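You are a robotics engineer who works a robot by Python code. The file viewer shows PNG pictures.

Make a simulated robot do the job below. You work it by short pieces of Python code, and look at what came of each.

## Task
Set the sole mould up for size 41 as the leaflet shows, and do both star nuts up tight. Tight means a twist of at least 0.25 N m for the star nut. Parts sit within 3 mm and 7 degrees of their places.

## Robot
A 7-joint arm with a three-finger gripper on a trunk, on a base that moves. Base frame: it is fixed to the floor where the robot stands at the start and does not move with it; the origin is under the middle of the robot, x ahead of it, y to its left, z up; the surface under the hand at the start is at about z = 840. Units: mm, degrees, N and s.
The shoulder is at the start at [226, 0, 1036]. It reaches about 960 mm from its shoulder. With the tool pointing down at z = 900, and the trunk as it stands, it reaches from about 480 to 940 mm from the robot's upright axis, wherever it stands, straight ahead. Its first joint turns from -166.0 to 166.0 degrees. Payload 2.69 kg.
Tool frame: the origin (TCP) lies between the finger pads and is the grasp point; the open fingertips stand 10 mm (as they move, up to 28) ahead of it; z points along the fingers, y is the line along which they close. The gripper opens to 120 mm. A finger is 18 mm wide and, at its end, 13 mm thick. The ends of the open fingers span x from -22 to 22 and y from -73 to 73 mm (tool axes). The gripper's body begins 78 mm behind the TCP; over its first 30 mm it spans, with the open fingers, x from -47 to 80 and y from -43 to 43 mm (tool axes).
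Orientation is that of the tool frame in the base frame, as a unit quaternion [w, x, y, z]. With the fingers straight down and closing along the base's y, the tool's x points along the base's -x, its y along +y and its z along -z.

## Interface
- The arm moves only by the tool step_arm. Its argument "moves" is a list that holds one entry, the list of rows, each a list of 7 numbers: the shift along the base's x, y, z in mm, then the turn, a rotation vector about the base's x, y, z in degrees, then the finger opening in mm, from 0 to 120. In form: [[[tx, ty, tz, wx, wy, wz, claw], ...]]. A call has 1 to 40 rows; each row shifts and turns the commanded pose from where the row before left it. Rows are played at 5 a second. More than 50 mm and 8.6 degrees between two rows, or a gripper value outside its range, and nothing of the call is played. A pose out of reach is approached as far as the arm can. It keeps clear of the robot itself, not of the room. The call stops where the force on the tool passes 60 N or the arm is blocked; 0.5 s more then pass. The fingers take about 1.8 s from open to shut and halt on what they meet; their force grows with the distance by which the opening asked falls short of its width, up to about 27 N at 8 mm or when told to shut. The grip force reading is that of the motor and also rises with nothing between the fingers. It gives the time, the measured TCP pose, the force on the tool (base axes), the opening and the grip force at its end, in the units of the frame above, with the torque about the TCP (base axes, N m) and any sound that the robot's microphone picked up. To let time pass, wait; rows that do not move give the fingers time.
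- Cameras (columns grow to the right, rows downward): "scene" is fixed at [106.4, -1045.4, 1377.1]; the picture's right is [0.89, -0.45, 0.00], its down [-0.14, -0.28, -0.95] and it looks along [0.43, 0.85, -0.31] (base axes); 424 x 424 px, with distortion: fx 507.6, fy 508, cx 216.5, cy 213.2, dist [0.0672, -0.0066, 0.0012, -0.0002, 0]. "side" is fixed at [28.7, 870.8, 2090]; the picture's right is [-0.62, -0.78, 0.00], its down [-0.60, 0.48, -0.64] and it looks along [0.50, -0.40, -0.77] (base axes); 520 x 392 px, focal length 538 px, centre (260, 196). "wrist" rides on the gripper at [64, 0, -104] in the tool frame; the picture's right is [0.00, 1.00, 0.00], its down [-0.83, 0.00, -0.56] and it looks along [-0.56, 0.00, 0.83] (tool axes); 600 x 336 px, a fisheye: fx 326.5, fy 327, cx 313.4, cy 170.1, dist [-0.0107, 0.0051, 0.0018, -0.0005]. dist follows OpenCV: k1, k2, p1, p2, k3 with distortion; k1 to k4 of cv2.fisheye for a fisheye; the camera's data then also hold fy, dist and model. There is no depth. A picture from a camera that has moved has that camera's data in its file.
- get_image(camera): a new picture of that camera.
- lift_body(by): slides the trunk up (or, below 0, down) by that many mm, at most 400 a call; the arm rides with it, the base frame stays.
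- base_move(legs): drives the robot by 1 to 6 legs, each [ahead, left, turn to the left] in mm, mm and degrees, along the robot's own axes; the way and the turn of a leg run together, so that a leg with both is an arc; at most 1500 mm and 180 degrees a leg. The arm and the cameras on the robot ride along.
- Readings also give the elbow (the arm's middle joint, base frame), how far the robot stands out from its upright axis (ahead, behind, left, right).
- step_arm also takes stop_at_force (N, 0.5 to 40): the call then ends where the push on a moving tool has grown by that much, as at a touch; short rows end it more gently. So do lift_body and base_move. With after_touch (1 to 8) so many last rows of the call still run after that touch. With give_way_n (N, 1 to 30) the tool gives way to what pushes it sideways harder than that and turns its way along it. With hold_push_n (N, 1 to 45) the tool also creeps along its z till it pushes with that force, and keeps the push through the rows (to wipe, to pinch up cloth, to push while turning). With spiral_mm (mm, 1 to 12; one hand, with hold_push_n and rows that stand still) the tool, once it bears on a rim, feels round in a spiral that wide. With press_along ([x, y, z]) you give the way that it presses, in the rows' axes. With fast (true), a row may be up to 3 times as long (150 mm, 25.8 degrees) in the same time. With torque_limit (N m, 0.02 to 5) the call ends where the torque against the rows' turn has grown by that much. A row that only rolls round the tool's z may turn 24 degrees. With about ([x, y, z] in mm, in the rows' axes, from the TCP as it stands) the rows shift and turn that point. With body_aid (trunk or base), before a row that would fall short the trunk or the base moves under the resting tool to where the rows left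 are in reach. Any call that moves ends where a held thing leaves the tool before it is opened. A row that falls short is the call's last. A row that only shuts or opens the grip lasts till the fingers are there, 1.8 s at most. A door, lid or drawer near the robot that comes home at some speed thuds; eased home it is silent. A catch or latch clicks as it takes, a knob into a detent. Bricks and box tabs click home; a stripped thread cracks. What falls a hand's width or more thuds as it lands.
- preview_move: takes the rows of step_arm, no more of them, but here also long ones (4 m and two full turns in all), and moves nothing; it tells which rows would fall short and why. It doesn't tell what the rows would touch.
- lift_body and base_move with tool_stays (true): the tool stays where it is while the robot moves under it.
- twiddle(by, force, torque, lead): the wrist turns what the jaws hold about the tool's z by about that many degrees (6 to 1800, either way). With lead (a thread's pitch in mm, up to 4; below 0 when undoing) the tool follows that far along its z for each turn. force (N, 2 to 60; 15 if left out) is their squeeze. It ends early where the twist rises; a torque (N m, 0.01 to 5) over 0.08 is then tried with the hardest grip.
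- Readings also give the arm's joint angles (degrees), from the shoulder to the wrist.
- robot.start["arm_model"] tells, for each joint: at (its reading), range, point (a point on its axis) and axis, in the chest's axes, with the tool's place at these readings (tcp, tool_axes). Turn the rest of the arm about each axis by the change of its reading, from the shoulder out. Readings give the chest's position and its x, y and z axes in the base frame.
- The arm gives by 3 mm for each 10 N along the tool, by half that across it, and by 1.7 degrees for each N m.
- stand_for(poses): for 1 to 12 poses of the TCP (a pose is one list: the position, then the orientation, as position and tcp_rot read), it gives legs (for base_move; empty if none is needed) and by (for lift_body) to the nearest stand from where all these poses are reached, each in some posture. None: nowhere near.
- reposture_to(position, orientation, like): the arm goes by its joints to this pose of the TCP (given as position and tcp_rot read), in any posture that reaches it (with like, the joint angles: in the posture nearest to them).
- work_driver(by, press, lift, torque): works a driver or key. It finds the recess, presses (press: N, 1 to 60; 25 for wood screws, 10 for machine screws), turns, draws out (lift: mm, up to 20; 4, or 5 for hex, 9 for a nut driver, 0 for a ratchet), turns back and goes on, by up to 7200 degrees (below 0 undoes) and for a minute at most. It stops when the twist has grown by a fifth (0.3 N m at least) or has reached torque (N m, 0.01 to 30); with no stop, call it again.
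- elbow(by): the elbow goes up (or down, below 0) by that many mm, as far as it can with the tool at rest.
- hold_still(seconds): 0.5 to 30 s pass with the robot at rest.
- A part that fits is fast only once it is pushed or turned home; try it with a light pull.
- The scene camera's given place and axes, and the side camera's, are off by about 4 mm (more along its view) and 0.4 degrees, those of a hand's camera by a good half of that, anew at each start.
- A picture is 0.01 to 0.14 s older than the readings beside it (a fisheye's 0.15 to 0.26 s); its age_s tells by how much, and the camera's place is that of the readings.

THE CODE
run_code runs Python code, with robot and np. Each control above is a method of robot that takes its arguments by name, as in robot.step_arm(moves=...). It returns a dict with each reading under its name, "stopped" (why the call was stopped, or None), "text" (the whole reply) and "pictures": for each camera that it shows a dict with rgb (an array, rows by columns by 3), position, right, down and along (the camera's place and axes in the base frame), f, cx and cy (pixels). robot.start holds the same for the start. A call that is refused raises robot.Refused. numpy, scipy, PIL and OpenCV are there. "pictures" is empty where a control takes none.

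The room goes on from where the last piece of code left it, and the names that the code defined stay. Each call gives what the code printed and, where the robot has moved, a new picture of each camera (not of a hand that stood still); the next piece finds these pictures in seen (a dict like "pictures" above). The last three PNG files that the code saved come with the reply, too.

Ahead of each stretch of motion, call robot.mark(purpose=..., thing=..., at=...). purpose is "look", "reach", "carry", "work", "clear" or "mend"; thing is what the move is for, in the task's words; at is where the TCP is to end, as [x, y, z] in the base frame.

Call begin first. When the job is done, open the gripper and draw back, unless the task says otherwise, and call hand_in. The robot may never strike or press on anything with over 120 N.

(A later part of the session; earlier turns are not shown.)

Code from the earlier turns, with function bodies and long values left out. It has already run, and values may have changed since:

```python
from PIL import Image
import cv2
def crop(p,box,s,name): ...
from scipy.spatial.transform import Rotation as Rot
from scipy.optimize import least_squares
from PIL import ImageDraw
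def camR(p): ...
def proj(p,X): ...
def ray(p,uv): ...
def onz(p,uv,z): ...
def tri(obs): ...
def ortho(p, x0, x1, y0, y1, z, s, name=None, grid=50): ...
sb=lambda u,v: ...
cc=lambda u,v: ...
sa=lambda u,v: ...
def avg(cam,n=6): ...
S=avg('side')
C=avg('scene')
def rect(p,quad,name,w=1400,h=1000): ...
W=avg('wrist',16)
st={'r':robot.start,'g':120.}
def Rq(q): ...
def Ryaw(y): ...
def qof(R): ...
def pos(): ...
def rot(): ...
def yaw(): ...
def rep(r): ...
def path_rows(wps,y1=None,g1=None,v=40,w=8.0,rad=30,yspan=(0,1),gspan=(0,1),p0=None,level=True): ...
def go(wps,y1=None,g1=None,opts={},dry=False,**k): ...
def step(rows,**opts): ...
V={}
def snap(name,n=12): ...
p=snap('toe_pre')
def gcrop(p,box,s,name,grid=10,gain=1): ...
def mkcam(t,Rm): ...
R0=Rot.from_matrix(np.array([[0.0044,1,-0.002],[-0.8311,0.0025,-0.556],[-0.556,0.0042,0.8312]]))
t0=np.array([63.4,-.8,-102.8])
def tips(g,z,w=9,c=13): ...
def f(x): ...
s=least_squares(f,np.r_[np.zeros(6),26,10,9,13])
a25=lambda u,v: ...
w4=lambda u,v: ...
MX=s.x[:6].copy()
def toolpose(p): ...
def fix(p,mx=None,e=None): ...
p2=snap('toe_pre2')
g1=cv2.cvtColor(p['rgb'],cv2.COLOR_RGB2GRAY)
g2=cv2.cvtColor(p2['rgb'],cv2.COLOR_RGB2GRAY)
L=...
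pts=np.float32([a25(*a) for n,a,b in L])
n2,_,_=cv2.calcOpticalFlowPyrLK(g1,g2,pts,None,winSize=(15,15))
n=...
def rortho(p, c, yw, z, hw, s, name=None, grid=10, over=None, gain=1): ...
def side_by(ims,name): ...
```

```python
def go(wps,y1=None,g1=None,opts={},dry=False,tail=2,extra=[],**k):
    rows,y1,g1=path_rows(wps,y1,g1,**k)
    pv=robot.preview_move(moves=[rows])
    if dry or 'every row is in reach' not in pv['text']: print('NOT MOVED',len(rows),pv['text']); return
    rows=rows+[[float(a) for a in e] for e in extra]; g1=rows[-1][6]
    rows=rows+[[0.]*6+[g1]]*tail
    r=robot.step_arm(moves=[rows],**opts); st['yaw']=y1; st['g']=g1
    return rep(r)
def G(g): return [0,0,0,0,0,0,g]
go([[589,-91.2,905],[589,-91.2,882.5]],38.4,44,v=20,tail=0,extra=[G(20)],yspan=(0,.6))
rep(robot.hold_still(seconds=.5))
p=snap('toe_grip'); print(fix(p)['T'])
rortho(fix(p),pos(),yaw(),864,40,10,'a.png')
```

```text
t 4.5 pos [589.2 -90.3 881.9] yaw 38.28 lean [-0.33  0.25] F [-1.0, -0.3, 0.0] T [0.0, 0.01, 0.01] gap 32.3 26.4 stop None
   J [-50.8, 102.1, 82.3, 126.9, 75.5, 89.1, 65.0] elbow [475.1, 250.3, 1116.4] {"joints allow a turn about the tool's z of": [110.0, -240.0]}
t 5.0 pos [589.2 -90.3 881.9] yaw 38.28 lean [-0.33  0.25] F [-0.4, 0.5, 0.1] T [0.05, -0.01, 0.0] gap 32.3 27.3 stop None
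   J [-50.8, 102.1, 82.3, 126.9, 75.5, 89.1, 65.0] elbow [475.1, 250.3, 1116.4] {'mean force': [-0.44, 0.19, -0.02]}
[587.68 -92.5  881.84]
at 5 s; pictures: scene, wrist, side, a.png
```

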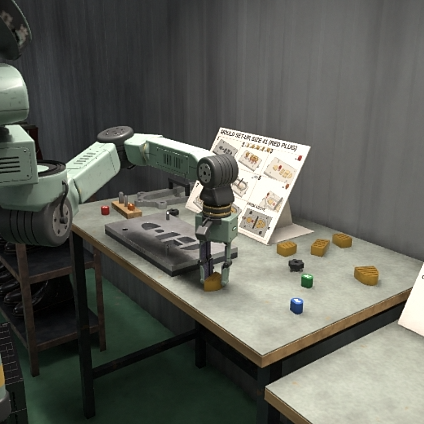

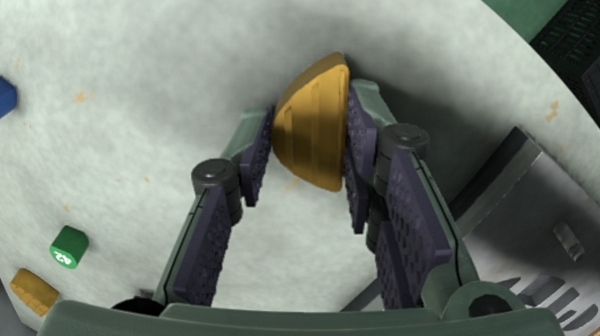

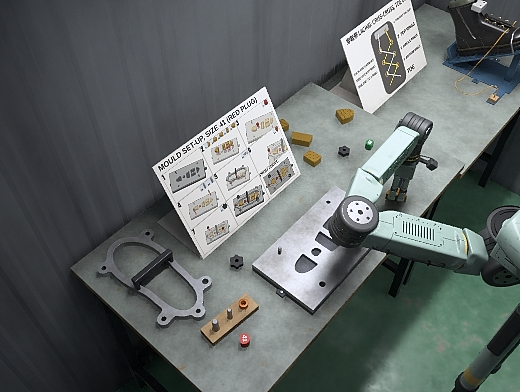

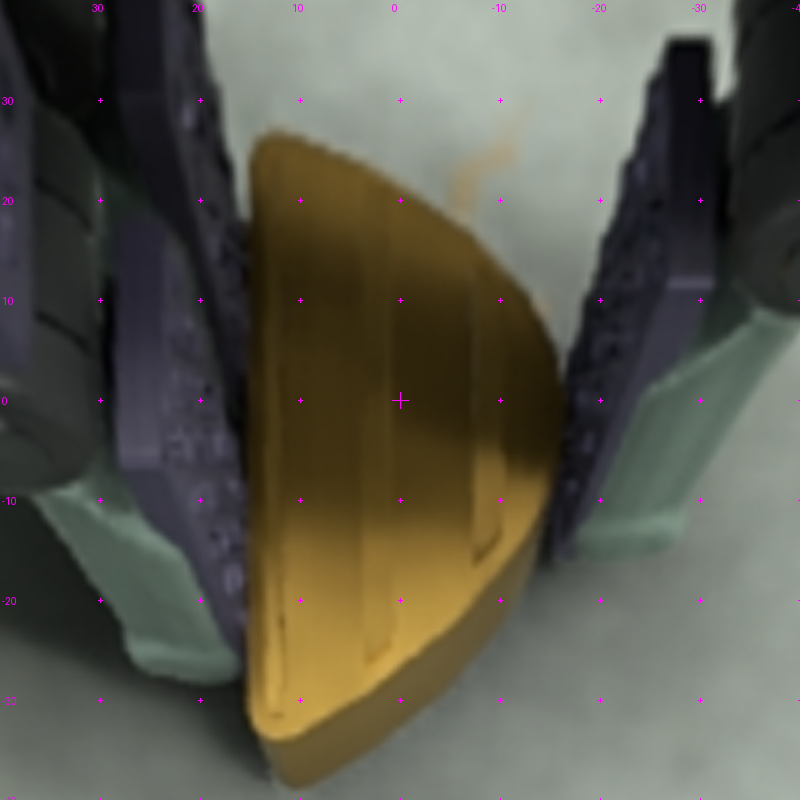

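```python
# track the commanded pose, since single readings are noisy
st['cmd']=np.array([589.0,-91.3,881.6]); st['tilt']=np.zeros(3); st['yaw']=38.3
RES=[]
def path_rows(wps,y1=None,g1=None,v=40,w=8.0,rad=30,yspan=(0,1),gspan=(0,1)):
    P=[st['cmd'].copy()]+[np.array(a,float) for a in wps]
    pts=[P[0]]
    for i in range(1,len(P)-1):
        a,b=P[i-1]-P[i],P[i+1]-P[i]; la,lb=np.linalg.norm(a),np.linalg.norm(b)
        A=P[i]+a/la*min(rad,la*.5); B=P[i]+b/lb*min(rad,lb*.5)
        for t in np.linspace(0,1,12): pts.append((1-t)**2*A+2*t*(1-t)*P[i]+t*t*B)
    pts.append(P[-1]); pts=np.array(pts)
    s=np.r_[0,np.cumsum(np.linalg.norm(np.diff(pts,axis=0),axis=1)+1e-9)]; L=s[-1]
    y0=st['yaw']; y1=y0 if y1 is None else y1; g0=st['g']; g1=g0 if g1 is None else g1
    u=np.linspace(0,1,600)
    fy=lambda u:np.clip((u-yspan[0])/(yspan[1]-yspan[0]),0,1)
    cost=np.r_[0,np.cumsum(np.maximum(np.diff(u)*L/v,np.abs(np.diff(fy(u)))*abs(y1-y0)/w))]
    T=cost[-1]; n=int(np.ceil(T+ (2 if T>1.5 else 1 if T>.4 else 0))); n=max(n,1)
    wt=np.minimum(1,np.minimum(np.arange(n)+.5,n-.5-np.arange(n))/2.); c=np.r_[0,np.cumsum(wt)]/wt.sum()*T
    uu=np.interp(c,cost,u)
    X=np.stack([np.interp(uu*L,s,pts[:,k]) for k in range(3)],1); Y=y0+(y1-y0)*fy(uu)
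    Gs=g0+(g1-g0)*np.clip((uu-gspan[0])/(gspan[1]-gspan[0]),0,1)
    if abs(g1-g0)/max(1,n*(gspan[1]-gspan[0]))<6: Gs=np.where(uu>gspan[0],g1,g0)
    rows=[list(X[i+1]-X[i])+[0,0,Y[i+1]-Y[i],Gs[i+1]] for i in range(n)]
    return [[float(a) for a in r] for r in rows]
def step(rows,**opts):
    rows=[[float(a) for a in r] for r in rows]
    r=robot.step_arm(moves=[rows],**opts); A=np.array(rows)
    st['g']=rows[-1][6]; st['yaw']+=A[:,5].sum(); st['cmd']=st['cmd']+A[:,:3].sum(0)
    rep(r)
    if r['stopped'] or 'hold_push_n' in opts or 'give_way_n' in opts:
        print('   planned end',st['cmd']); st['plan']=st['cmd'].copy(); st['cmd']=pos()
    else: print('   cmd',st['cmd'],'read-cmd',pos()-st['cmd'],'yaw %.2f'%(yaw()-st['yaw']))
    return r
def go(wps,y1=None,g1=None,opts={},dry=False,tail=2,pre=[],extra=[],**k):
    g=st['g']
    if pre: st['g']=pre[-1][6]
    rows=[[float(a) for a in e] for e in pre]+path_rows(wps,y1,g1,**k); st['g']=g
    pv=robot.preview_move(moves=[rows])
    if dry or 'every row is in reach' not in pv['text']: print('NOT MOVED',len(rows),pv['text']); return
    rows=rows+list(extra); rows=rows+[[0.]*6+[rows[-1][6]]]*tail
    return step(rows,**opts)
def snap(name,n=12):
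    p=avg('wrist',n); p['tcp']=pos(); p['R']=rot(); p['gap']=st['r']['finger_gap']; p['cmd']=st['cmd'].copy(); p['yaw']=st['yaw']; V[name]=p
    T,Rt=toolpose(p); print('   cam-implied TCP - cmd',T-st['cmd'],'lean',np.degrees(Rt[:2,2]))
    return p
robot.mark(purpose='carry',thing='toe insert',at=[612,89,895])
go([[589,-91,940],[602,15,945]],10,yspan=(.15,1))
p=snap('toe_way')
rortho(fix(p),(600,170),10,866,(120,210),3.6,'a.png',grid=50)
crop(p,(0,0,600,336),2.5,'b.png')
```

```text
t 6.9 pos [602.3  14.2 943.7] yaw 10.10 lean [0.19 0.48] F [-0.7, 0.2, -2.6] T [-0.01, -0.01, -0.01] gap 32.3 27.7 stop None
   J [-66.1, 102.5, 72.9, 123.4, 70.3, 97.2, 109.3] elbow [395.4, 306.2, 1123.5] {'mean force': [-0.23, 0.33, -3.23], "joints allow a turn about the tool's z of": [60.0, -110.0]}
   cmd [602.  15. 945.] read-cmd [ 0.3 -0.8 -1.3] yaw 0.10
   cam-implied TCP - cmd [ 1.1  -1.76 -0.58] lean [0.14 0.3 ]
at 7 s; pictures: scene, wrist, side, a.png, b.png
```

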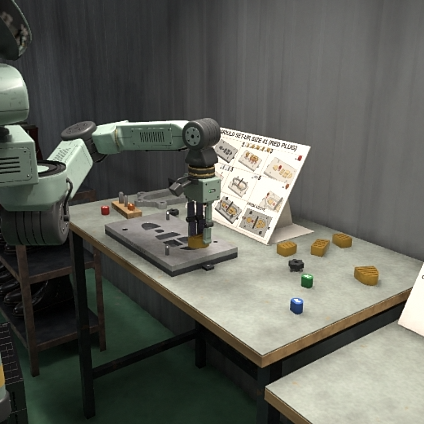

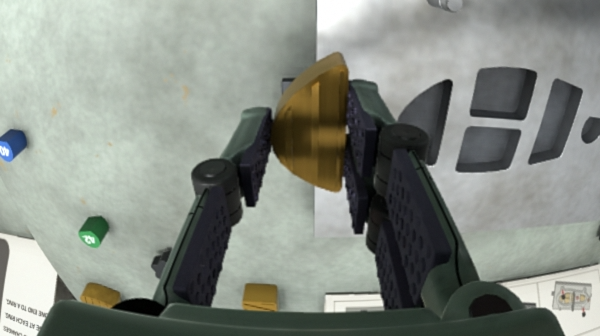

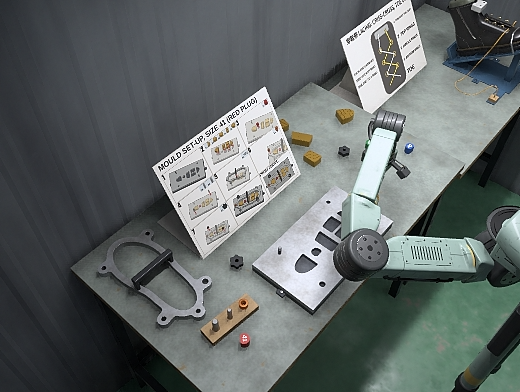

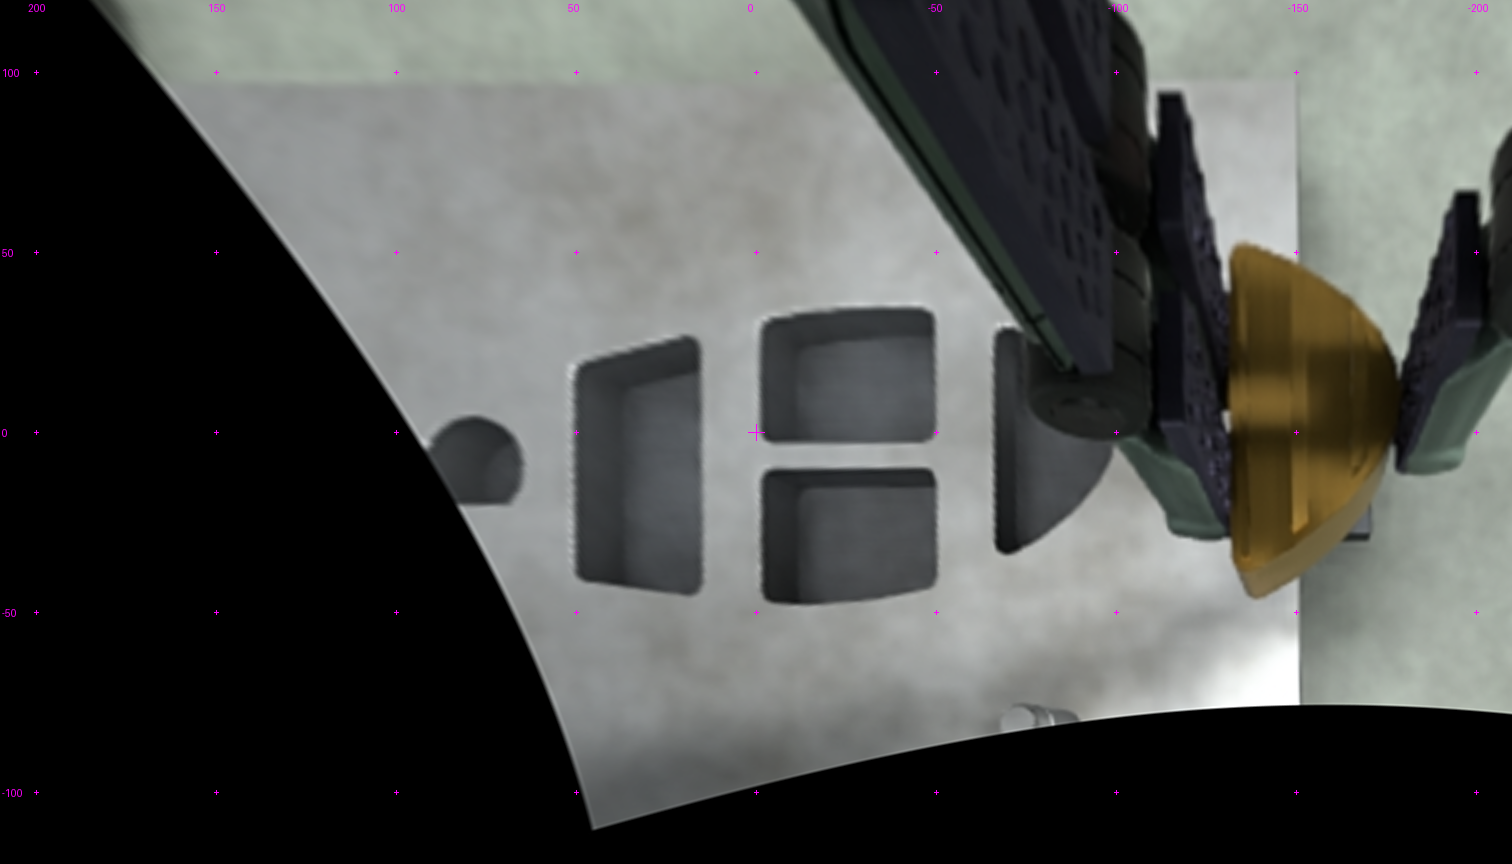

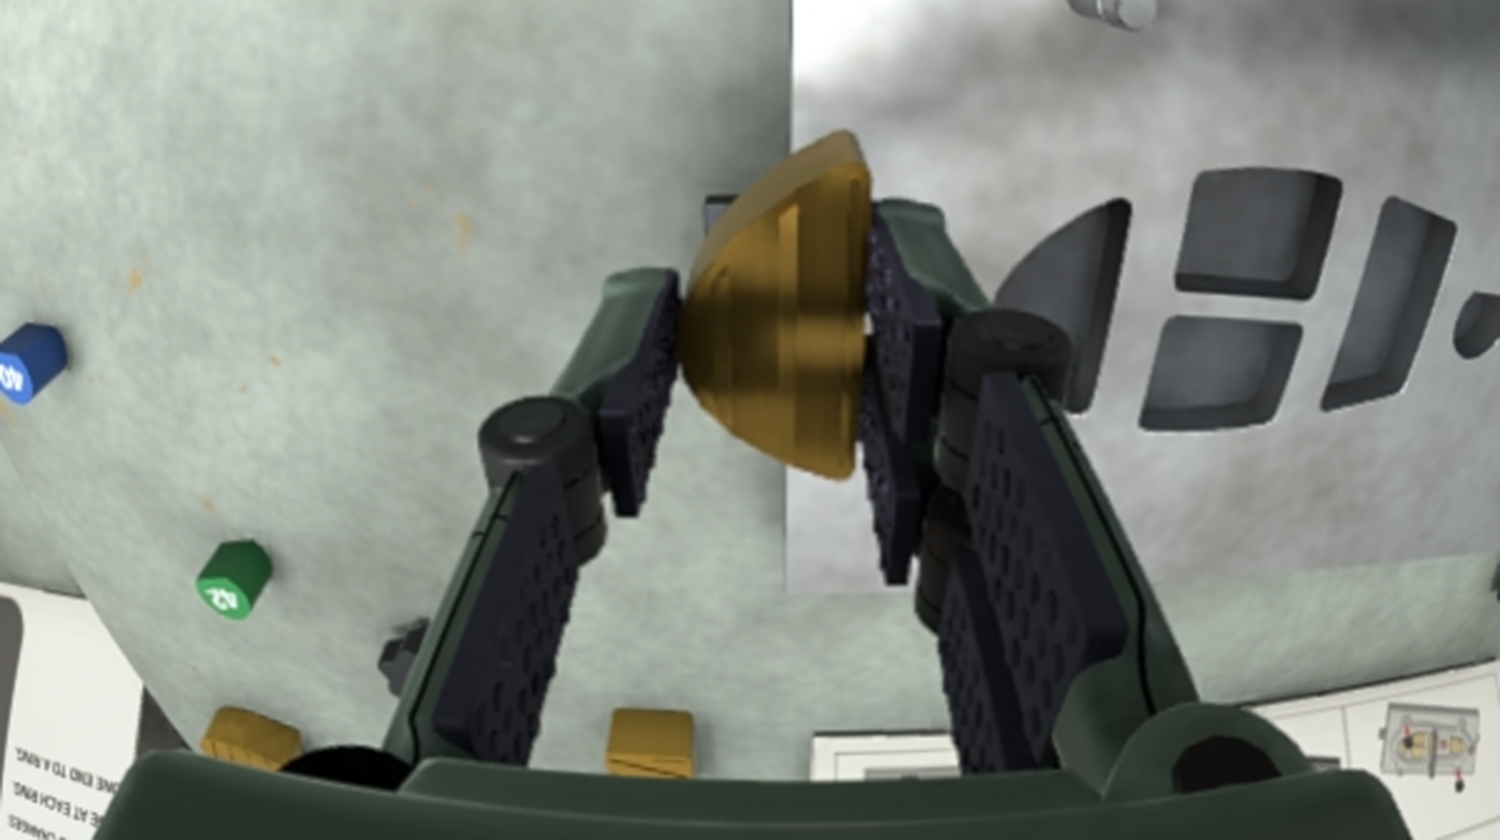

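```python
from scipy.ndimage import map_coordinates,gaussian_filter1d,gaussian_filter
ZP=866.
def R2(a): a=np.radians(a); return np.array([[np.cos(a),-np.sin(a)],[np.sin(a),np.cos(a)]])
def pl(Q,z=None):
    Q=np.asarray(Q,float); X=Q[...,:2]@R2(10).T+[600,170]
    return np.concatenate([X,np.full(X.shape[:-1]+(1,),ZP if z is None else z)],-1)
def unpl(X): return (np.asarray(X)[...,:2]-[600,170])@R2(10)
def toolcam(p):
    D=np.diag([-1.,1,-1]); q=mkcam(D@(t0+MX[:3]),(R0*Rot.from_rotvec(MX[3:6],degrees=True)).as_matrix()@D); q['rgb']=p['rgb']; return q
tc=toolcam(p)
side_by([rortho(tc,(0,0),0,-17.5,(38,24),11,grid=5,gain=1.3),rortho(tc,(0,0),0,-42,(38,24),11,grid=5,gain=1.3),rortho(fix(p),pl([-2.2,-82.8]),10,ZP,(38,24),11,grid=5)],'a.png')
side_by([rortho(fix(W),pl([-2.2,-82.8]),10,ZP,(38,24),11,grid=5)],'b.png')
```

```text
at 7 s; pictures: a.png, b.png
```

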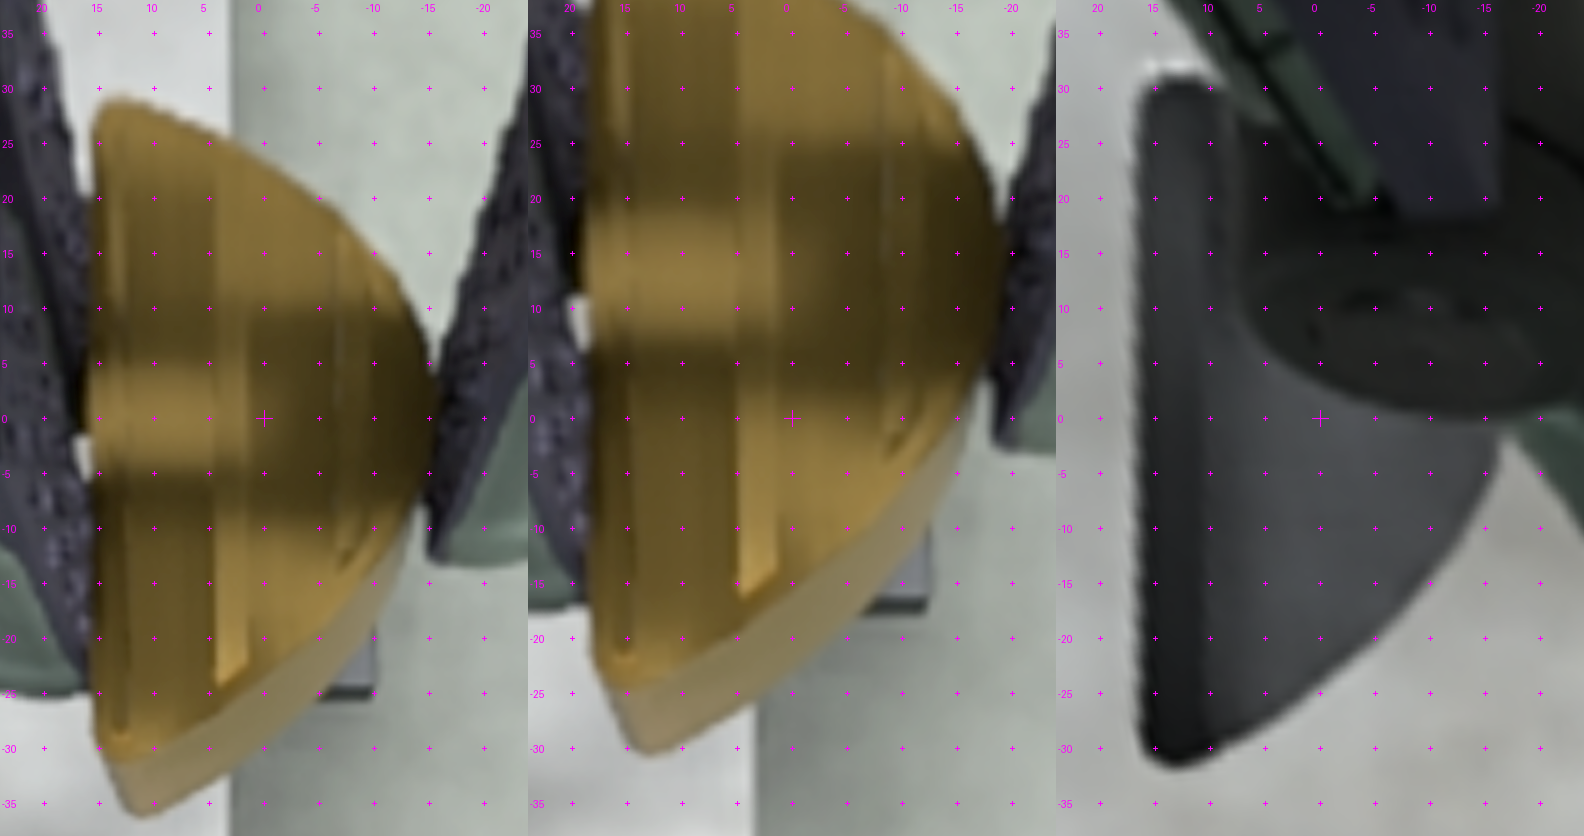

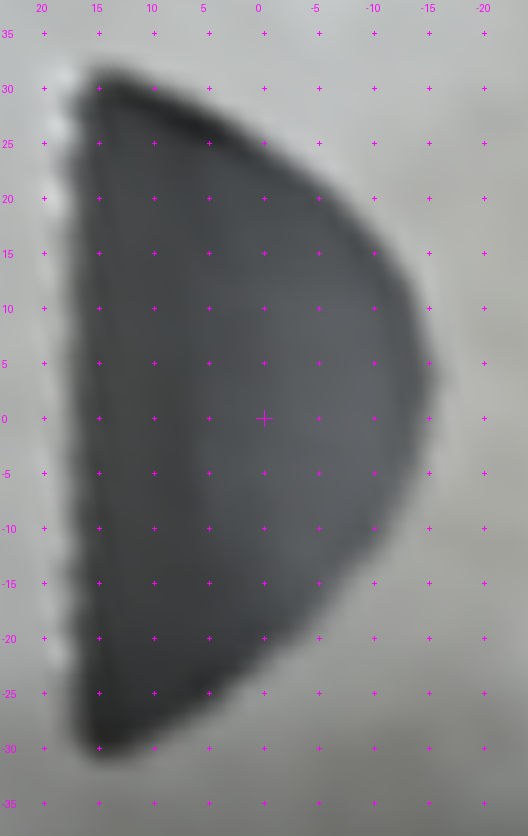

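```python
T=pl([-1.8,-82.8])
go([[T[0],T[1],938],[T[0],T[1],919]],10,v=30)
p=snap('toe_hover')
rortho(fix(p),(600,170),10,866,(120,210),3.6,'a.png',grid=50)
side_by([rortho(fix(q),pl([-5,-45]),10,ZP,(60,65),6,grid=10) for q in (p,V['toe_way'])],'b.png')
print(unpl(fix(p)['T']),unpl(pos()))
```

```text
t 8.4 pos [612.7  87.7 916.8] yaw 9.87 lean [-0.02  0.23] F [-1.2, -0.6, -3.1] T [-0.01, 0.02, 0.02] gap 32.3 26.5 stop None
   J [-74.2, 98.0, 75.5, 121.4, 75.6, 98.2, 121.1] elbow [356.1, 332.5, 1094.4] {'mean force': [0.12, -0.14, -2.95], "joints allow a turn about the tool's z of": [50.0, -140.0]}
   cmd [612.61  88.15 919.  ] read-cmd [ 0.09 -0.45 -2.2 ] yaw -0.13
   cam-implied TCP - cmd [ 0.09 -0.93 -1.07] lean [-0.09  0.11]
[ -1.87 -83.73] [ -1.78 -83.26]
at 8 s; pictures: scene, wrist, side, a.png, b.png
```

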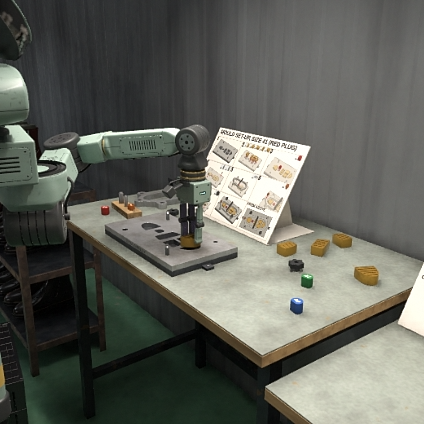

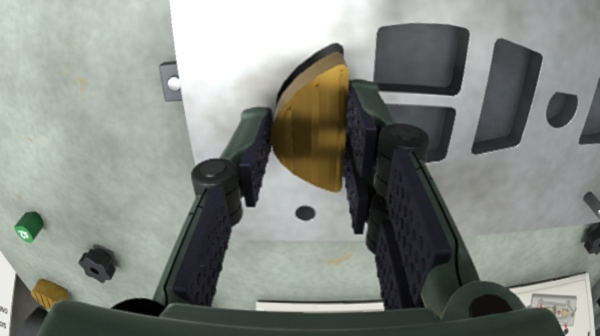

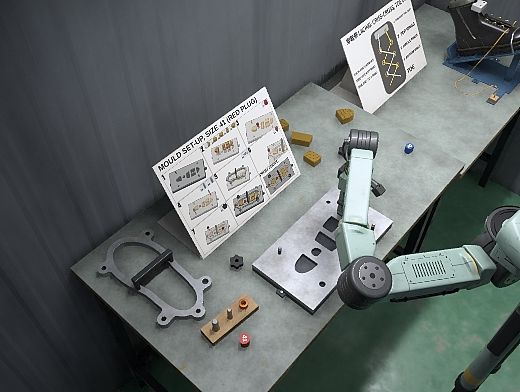

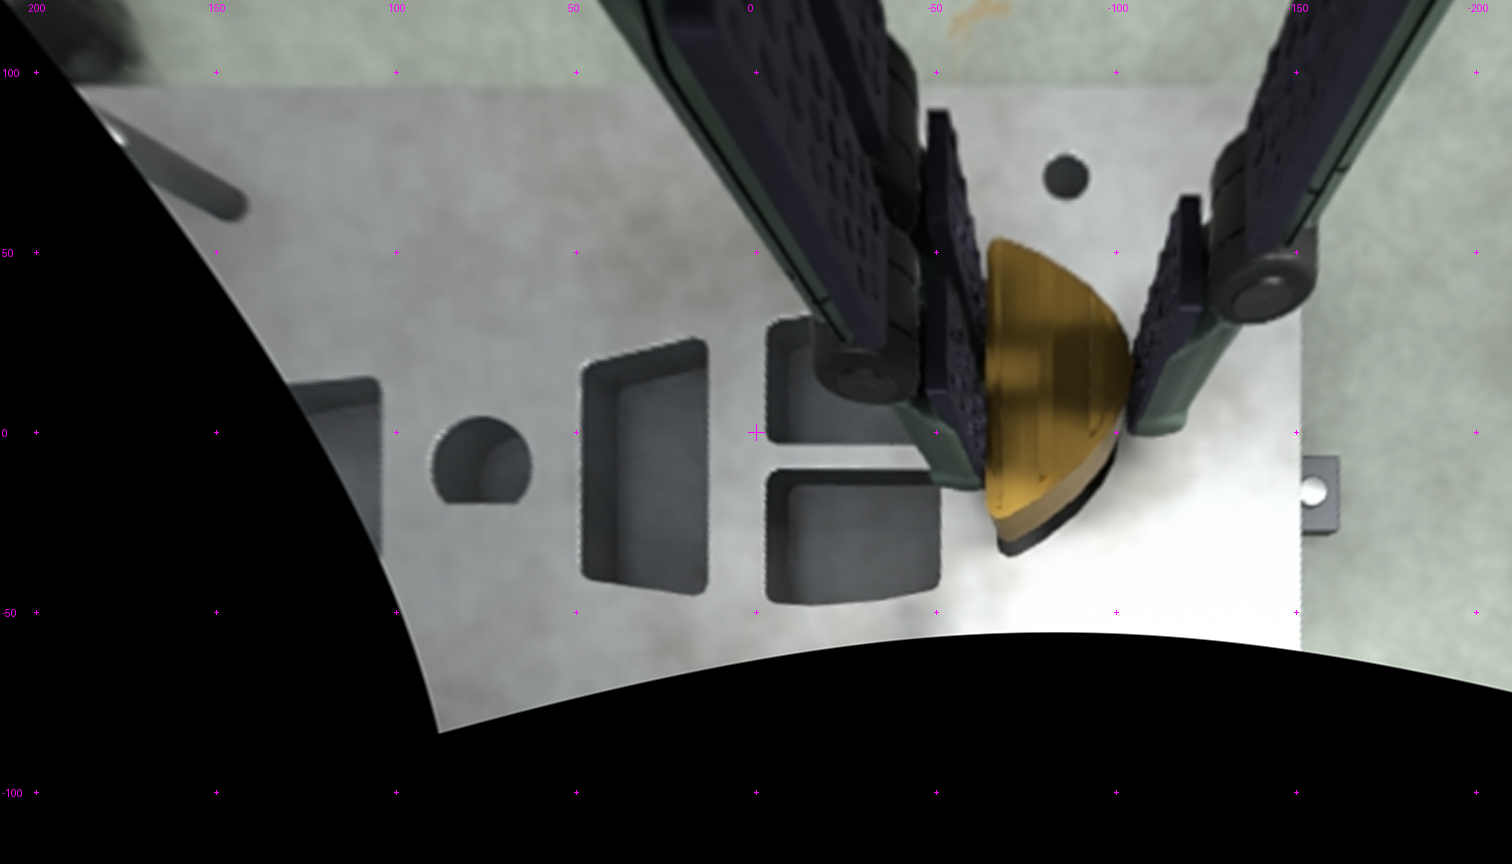

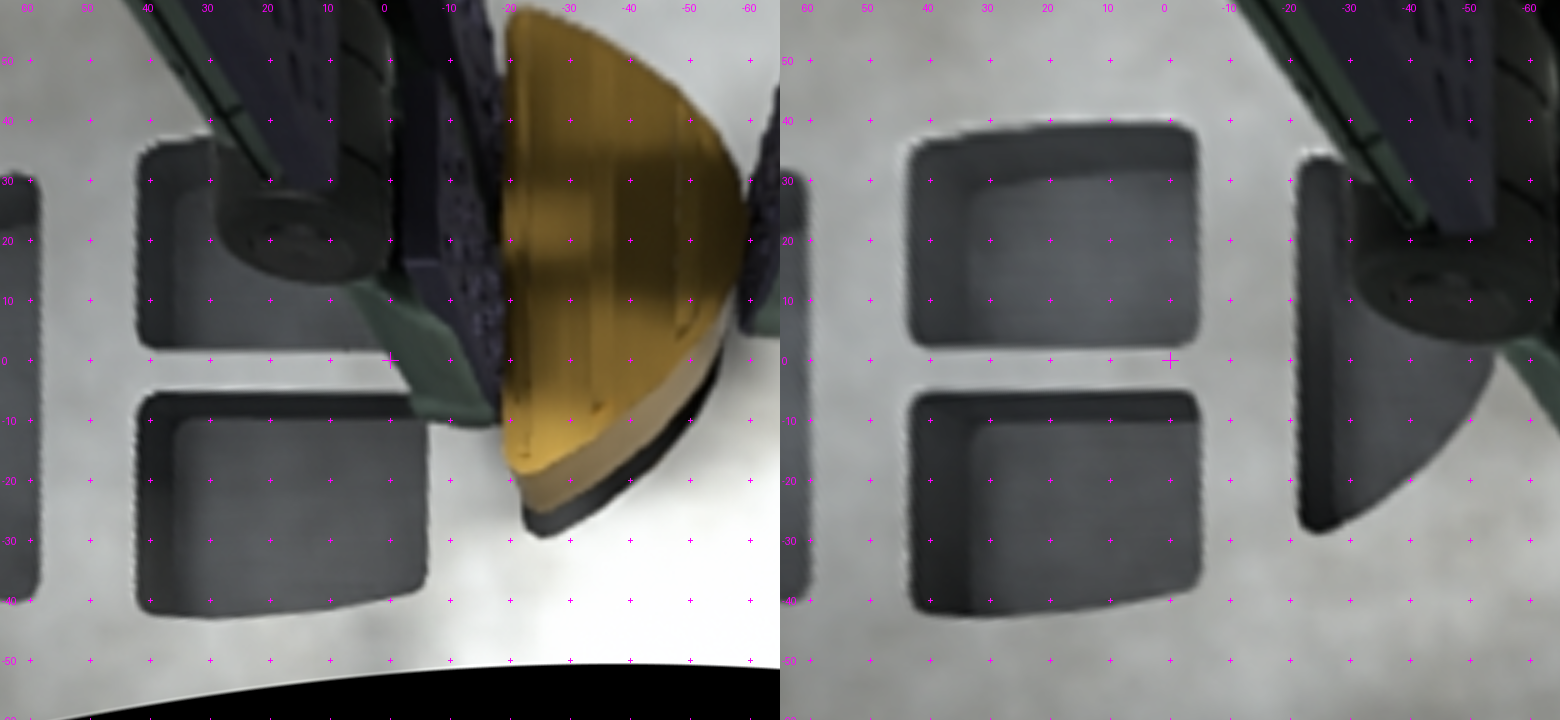

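```python
def down(z,dxy=(0,0),F=5,dy=0,v=4):
    dz=z-st['cmd'][2]; n=max(1,int(np.ceil(abs(dz)/v)))
    rows=[[0,0,dz/n,0,0,0,st['g']] for i in range(n)]; rows[0][0],rows[0][1],rows[0][5]=dxy[0],dxy[1],dy
    return step(rows,stop_at_force=F)
down(890,R2(10)@[-.3,0],F=6)
```

```text
t 9.8 pos [612.1  87.7 911. ] yaw 9.87 lean [-0.02  0.23] F [0.7, 0.1, -3.4] T [-0.03, 0.02, -0.03] gap 31.9 27.0 stop stopped in row 5: the force on the tool changed by as much as was asked; the commanded pose now lies on the row's line, as far along as the tool got
   J [-74.4, 97.5, 76.3, 121.8, 76.4, 97.7, 120.9] elbow [357.0, 330.5, 1089.9] {"joints allow a turn about the tool's z of": [50.0, -160.0], 'stopped in row 5': "the force on the tool changed by as much as was asked; the commanded pose now lies on the row's line, as far along as the tool got"}
   planned end [612.31  88.09 890.  ]
at 10 s; pictures: scene, wrist, side
```

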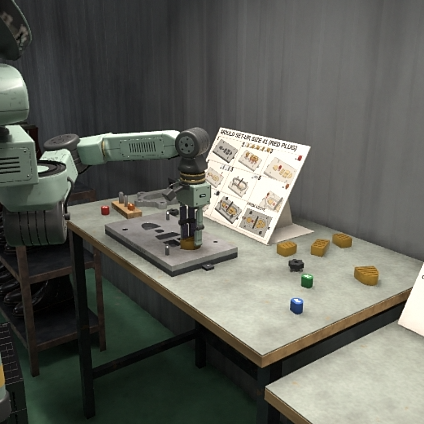

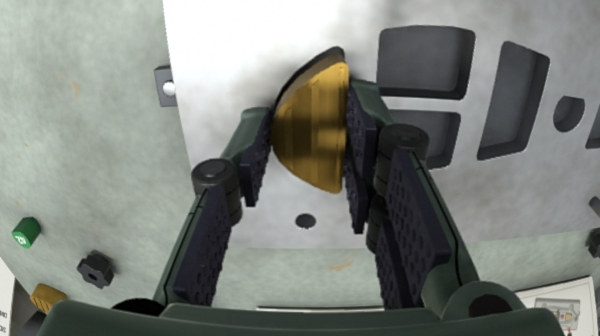

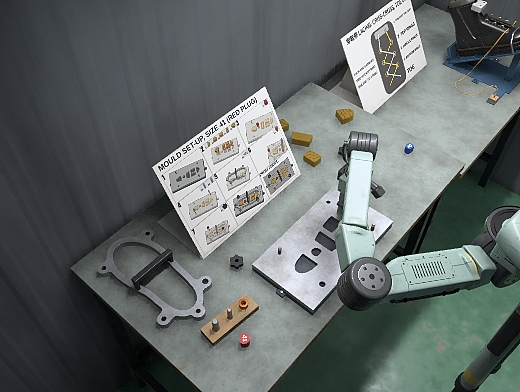

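```python
st['cmd']=np.array([612.31,88.09,912.5])
p=snap('toe_stop'); tc=toolcam(p); tc0=toolcam(V['toe_hover'])
side_by([rortho(tc0,(0,0),0,-17.5,(42,24),11,grid=5,gain=1.3),rortho(tc,(0,0),0,-17.5,(42,24),11,grid=5,gain=1.3),rortho(tc,(0,0),0,-45,(42,24),11,grid=5,gain=1.3)],'a.png')
gcrop(avg('scene',4),(160,215,220,260),16,'b.png',grid=0)
```

```text
cam-implied TCP - cmd [ 0.36 -1.12 -2.12] lean [-0.04  0.11]
at 10 s; pictures: a.png, b.png
```

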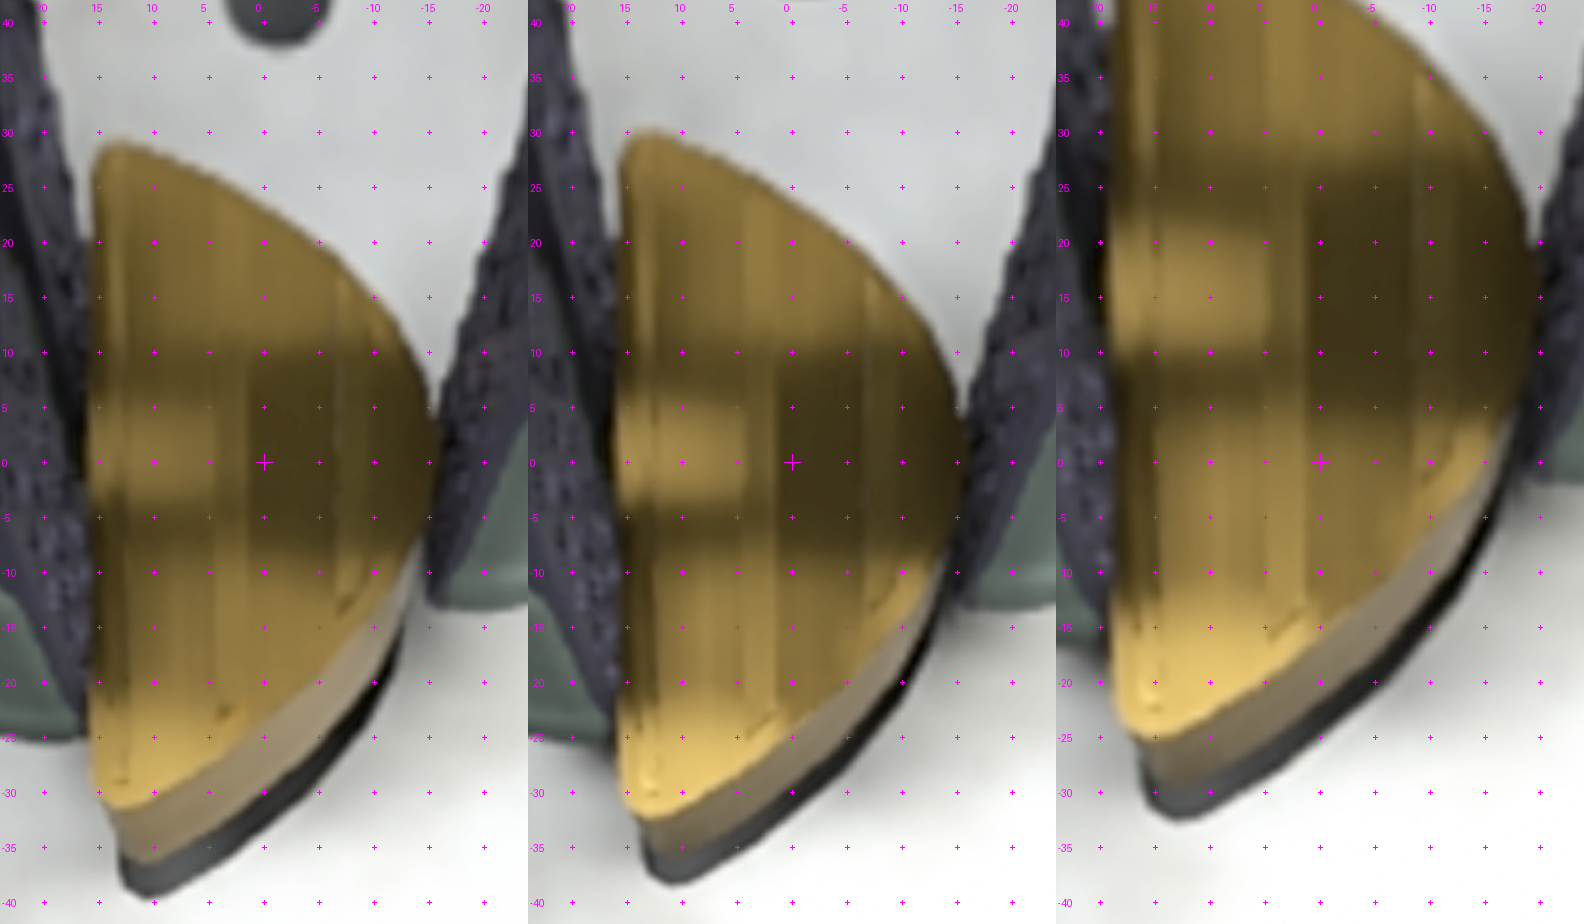

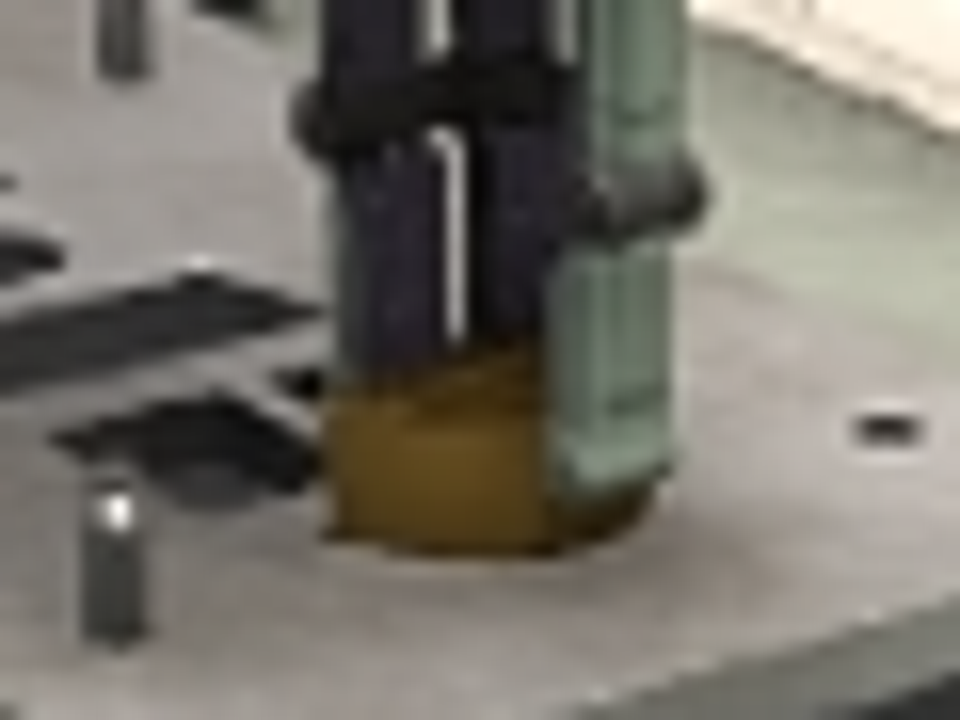

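```python
def gray(p):
    if 'gray' not in p: p['gray']=cv2.cvtColor(p['rgb'],cv2.COLOR_RGB2GRAY).astype(np.float32)
    return p['gray']
def patch(q,X,h,s):
    a=(np.arange(int(2*h*s))+.5)/s-h; A,B=np.meshgrid(a,a,indexing='ij')
    uv=proj(q,np.stack([X[0]+A,X[1]+B,np.full_like(A,X[2])],-1)).astype(np.float32)
    if uv.min()<1 or uv[...,0].max()>598 or uv[...,1].max()>305: return None
    im=cv2.remap(q['rgb'].astype(np.float32),uv[...,0],uv[...,1],cv2.INTER_CUBIC)
    im=np.log(im+10); return np.float32(gaussian_filter(im,(s*.7,s*.7,0))-gaussian_filter(im,(s*3,s*3,0)))
def match(qa,qb,X,h=8,m=5,s=3):
    A=patch(qa,X,h+m,s);B=patch(qb,X,h+m,s)
    if A is None or B is None: return None
    k=m*s; R=cv2.matchTemplate(B,A[k:-k,k:-k],cv2.TM_CCOEFF_NORMED)
    i,j=np.unravel_index(R.argmax(),R.shape)
    if min(i,j)==0 or max(i,j)==2*k: return None
    di=.5*(R[i-1,j]-R[i+1,j])/(R[i-1,j]-2*R[i,j]+R[i+1,j]); dj=.5*(R[i,j-1]-R[i,j+1])/(R[i,j-1]-2*R[i,j]+R[i,j+1])
    return proj(qb,X+np.array([(i+di-k)/s,(j+dj-k)/s,0])),R[i,j]
ZT=838.
qw=fix(V['toe_way']);qh=fix(V['toe_hover']);qp=fix(V['toe_pre2'])
FE=[]
for uv in [(465,230),(137,279),(274,360),(209,504)]: FE.append(('T','toe_way',onz(qw,a25(*uv),ZT)))
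FE.append(('T','toe_pre2',np.array([733.7,-317.7,ZT])))
for Q in [(-2.5,-2),(-2.5,-49),(-10,-2),(-10,-49),(-47,-2),(-43,-49),(31,-2),(34,-49),(26,16),(19,49),(-40,49),(-45,16),(-33,-69),(-19,68),(-19,86),(98,-150)]: FE.append(('P','toe_way',pl(Q)))
for Q in [(71,-86),(15,105)]: FE.append(('P','toe_hover',pl(Q)))
FE.append(('G','toe_way',onz(qw,a25(226,594),862)));FE.append(('G','toe_pre2',np.array([693.5,-267,862.])))
def observe(names,thr=.75):
    O=[]
    for i,(kind,ref,X) in enumerate(FE):
        qa=fix(V[ref]); o=[(i,ref,proj(qa,X))]
        for n in names:
            if n==ref: continue
            m=match(qa,fix(V[n]),X,h=6 if kind!='T' else 9)
            if m and m[1]>thr: o.append((i,n,m[0]))
        if len(o)>1: O+=o
    return O
def BA(names,O,verbose=True):
    ids=sorted({o[0] for o in O}); nv=len(names); kinds=['T','P','G']
    def un(x): return x[:6],x[6:10],x[10:13],x[13:13+6*nv].reshape(nv,6),x[13+6*nv:].reshape(-1,2)
    byv={n:[o for o in O if o[1]==n] for n in names}
    def F(x,det=False):
        mx,ft,zs,E,Xy=un(x); r=[f(np.r_[mx,ft])]; d={}
        for k,n in enumerate(names):
            q=fix(V[n],mx,E[k]); r+=[E[k,:3]/.7,E[k,3:]/.15,(q['T']-V[n]['tcp'])/.7,(Rot.from_matrix(q['Rt'])*V[n]['R'].inv()).as_rotvec(degrees=True)/.18]
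            if byv[n]:
                X=np.array([np.r_[Xy[ids.index(o[0])],zs[kinds.index(FE[o[0]][0])]] for o in byv[n]])
                e=proj(q,X)-np.array([o[2] for o in byv[n]]); d[n]=e; e=e.ravel()/.25
                r.append(np.sign(e)*np.sqrt(4*np.log1p(e*e/4)))
        return d if det else np.concatenate(r)
    x0=np.r_[MX,26.8,10,9,13,ZT,ZP,862,np.zeros(6*nv),np.array([FE[i][2][:2] for i in ids]).ravel()]
    s=least_squares(F,x0,method='lm'); sd=np.sqrt(np.diag(np.linalg.inv(s.jac.T@s.jac)))
    mx,ft,zs,E,Xy=un(s.x); print('mount',mx,sd[:6],'tips',ft,'z',zs,sd[10:13])
    for k,(n,e) in enumerate(F(s.x,True).items()): print(n,len(e),'rms %.2f'%np.sqrt((e**2).mean()),'e',E[names.index(n)],'T-cmd',fix(V[n],mx,E[names.index(n)])['T']-V[n].get('cmd',V[n]['tcp']),'lean',np.degrees(fix(V[n],mx,E[names.index(n)])['Rt'][:2,2]))
    return mx,zs,E,dict(zip(ids,Xy))
names=list(V); O=observe(names); out=BA(names,O)
```

```text
mount [ 0.69  2.97 -0.99 -0.19 -0.03  0.22] [0.25 0.25 0.44 0.08 0.1  0.07] tips [26.83 10.04  8.97 12.89] z [837.6  867.18 862.94] [0.67 0.67 0.7 ]
start 12 rms 0.15 e [-0.32  0.2  -0.52 -0.04  0.04  0.03] T-cmd [0.15 0.33 0.22] lean [ 0.   -0.04]
toe_pre2 12 rms 0.21 e [ 0.11  0.1   0.58  0.11  0.03 -0.08] T-cmd [-0.06 -0.16 -0.58] lean [ 0.17 -0.07]
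toe_grip 8 rms 0.20 e [ 0.68  0.64  0.01  0.01  0.02 -0.04] T-cmd [-0.84 -1.56 -0.04] lean [-0.3   0.13]
toe_way 18 rms 0.13 e [-0.39  0.4  -0.78 -0.04 -0.   -0.11] T-cmd [ 0.7  -1.36 -1.36] lean [0.15 0.26]
toe_hover 16 rms 0.75 e [-0.02  0.33 -0.    0.1  -0.04  0.28] T-cmd [ 0.07 -0.61 -1.07] lean [-0.05  0.2 ]
toe_stop 15 rms 0.09 e [-0.12  0.59  0.33  0.05 -0.01 -0.01] T-cmd [ 0.24 -0.53 -1.79] lean [-0.03  0.16]
at 10 s; pictures: none, as the robot has not moved
```

```python
def adopt(out,names):
    global MX,ZT,ZP
    MX=out[0].copy(); ZT,ZP=out[1][:2]
    for n,e in zip(names,out[2]): V[n]['e']=e.copy()
adopt(out,names)
d=R2(10)@[-3.1,-.4]; e=R2(10)@[.25,0]
step([[d[0],d[1],0,0,0,0,20],[0,0,-2,0,0,0,20],[0,0,-3,0,0,0,20]]+[[e[0],e[1],-3.5,0,0,0,20]]*3+[[0,0,-2,0,0,0,20]]*2,stop_at_force=8)
```

```text
t 11.9 pos [611.2  87.4 899.3] yaw 9.87 lean [-0.02  0.23] F [-0.3, 0.5, -3.6] T [0.01, 0.0, 0.02] gap 31.9 26.9 stop stopped in row 8: the force on the tool changed by as much as was asked; the commanded pose now lies on the row's line, as far along as the tool got
   J [-74.6, 96.6, 77.7, 122.7, 77.8, 96.8, 120.7] elbow [349.2, 335.2, 1085.3] {"joints allow a turn about the tool's z of": [50.0, -170.0], 'stopped in row 8': "the force on the tool changed by as much as was asked; the commanded pose now lies on the row's line, as far along as the tool got"}
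   planned end [610.07  87.29 893.  ]
at 12 s; pictures: scene, wrist, side
```

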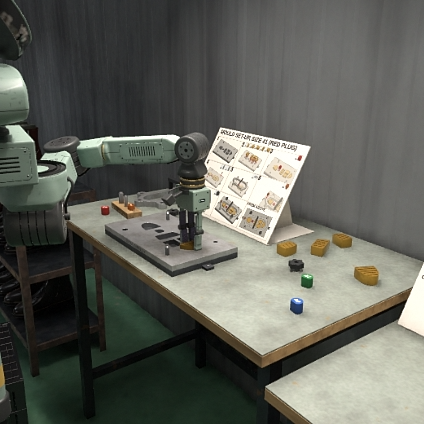

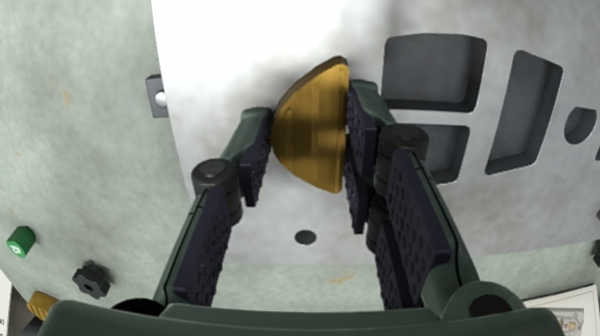

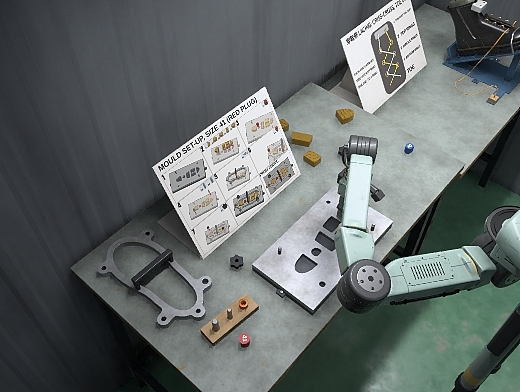

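```python
st['cmd']=np.array([610.1,87.3,900.5])
robot.mark(purpose='clear',thing='toe insert',at=[630,80,950])
go([[610.1,87.3,935],[630,80,950]],pre=[G(44)],rad=15)
p=snap('toe_done')
rortho(fix(p),pl([-5,-30]),10,ZP,(60,100),7,'a.png',grid=10)
S=avg('side',4);C=avg('scene',4)
side_by([rortho(q,(935,-10),0,z,(130,65),3,grid=50) for q,z in ((fix(W),861.6),(S,866),(C,871),(fix(p),861.6))],'b.png')
```

```text
t 13.5 pos [628.6  79.7 948.5] yaw 9.87 lean [-0.02  0.23] F [0.7, 0.8, -0.5] T [-0.03, 0.02, -0.01] gap 43.7 0.1 stop None
   J [-72.1, 103.7, 75.1, 117.0, 71.0, 96.8, 122.4] elbow [366.9, 320.2, 1127.7] {'mean force': [0.11, -0.14, -0.07], "joints allow a turn about the tool's z of": [50.0, -90.0]}
   cmd [630.  80. 950.] read-cmd [-1.4 -0.3 -1.5] yaw -0.13
   cam-implied TCP - cmd [-0.24 -0.71 -1.84] lean [-0.14  0.09]
at 13 s; pictures: scene, wrist, side, a.png, b.png
```

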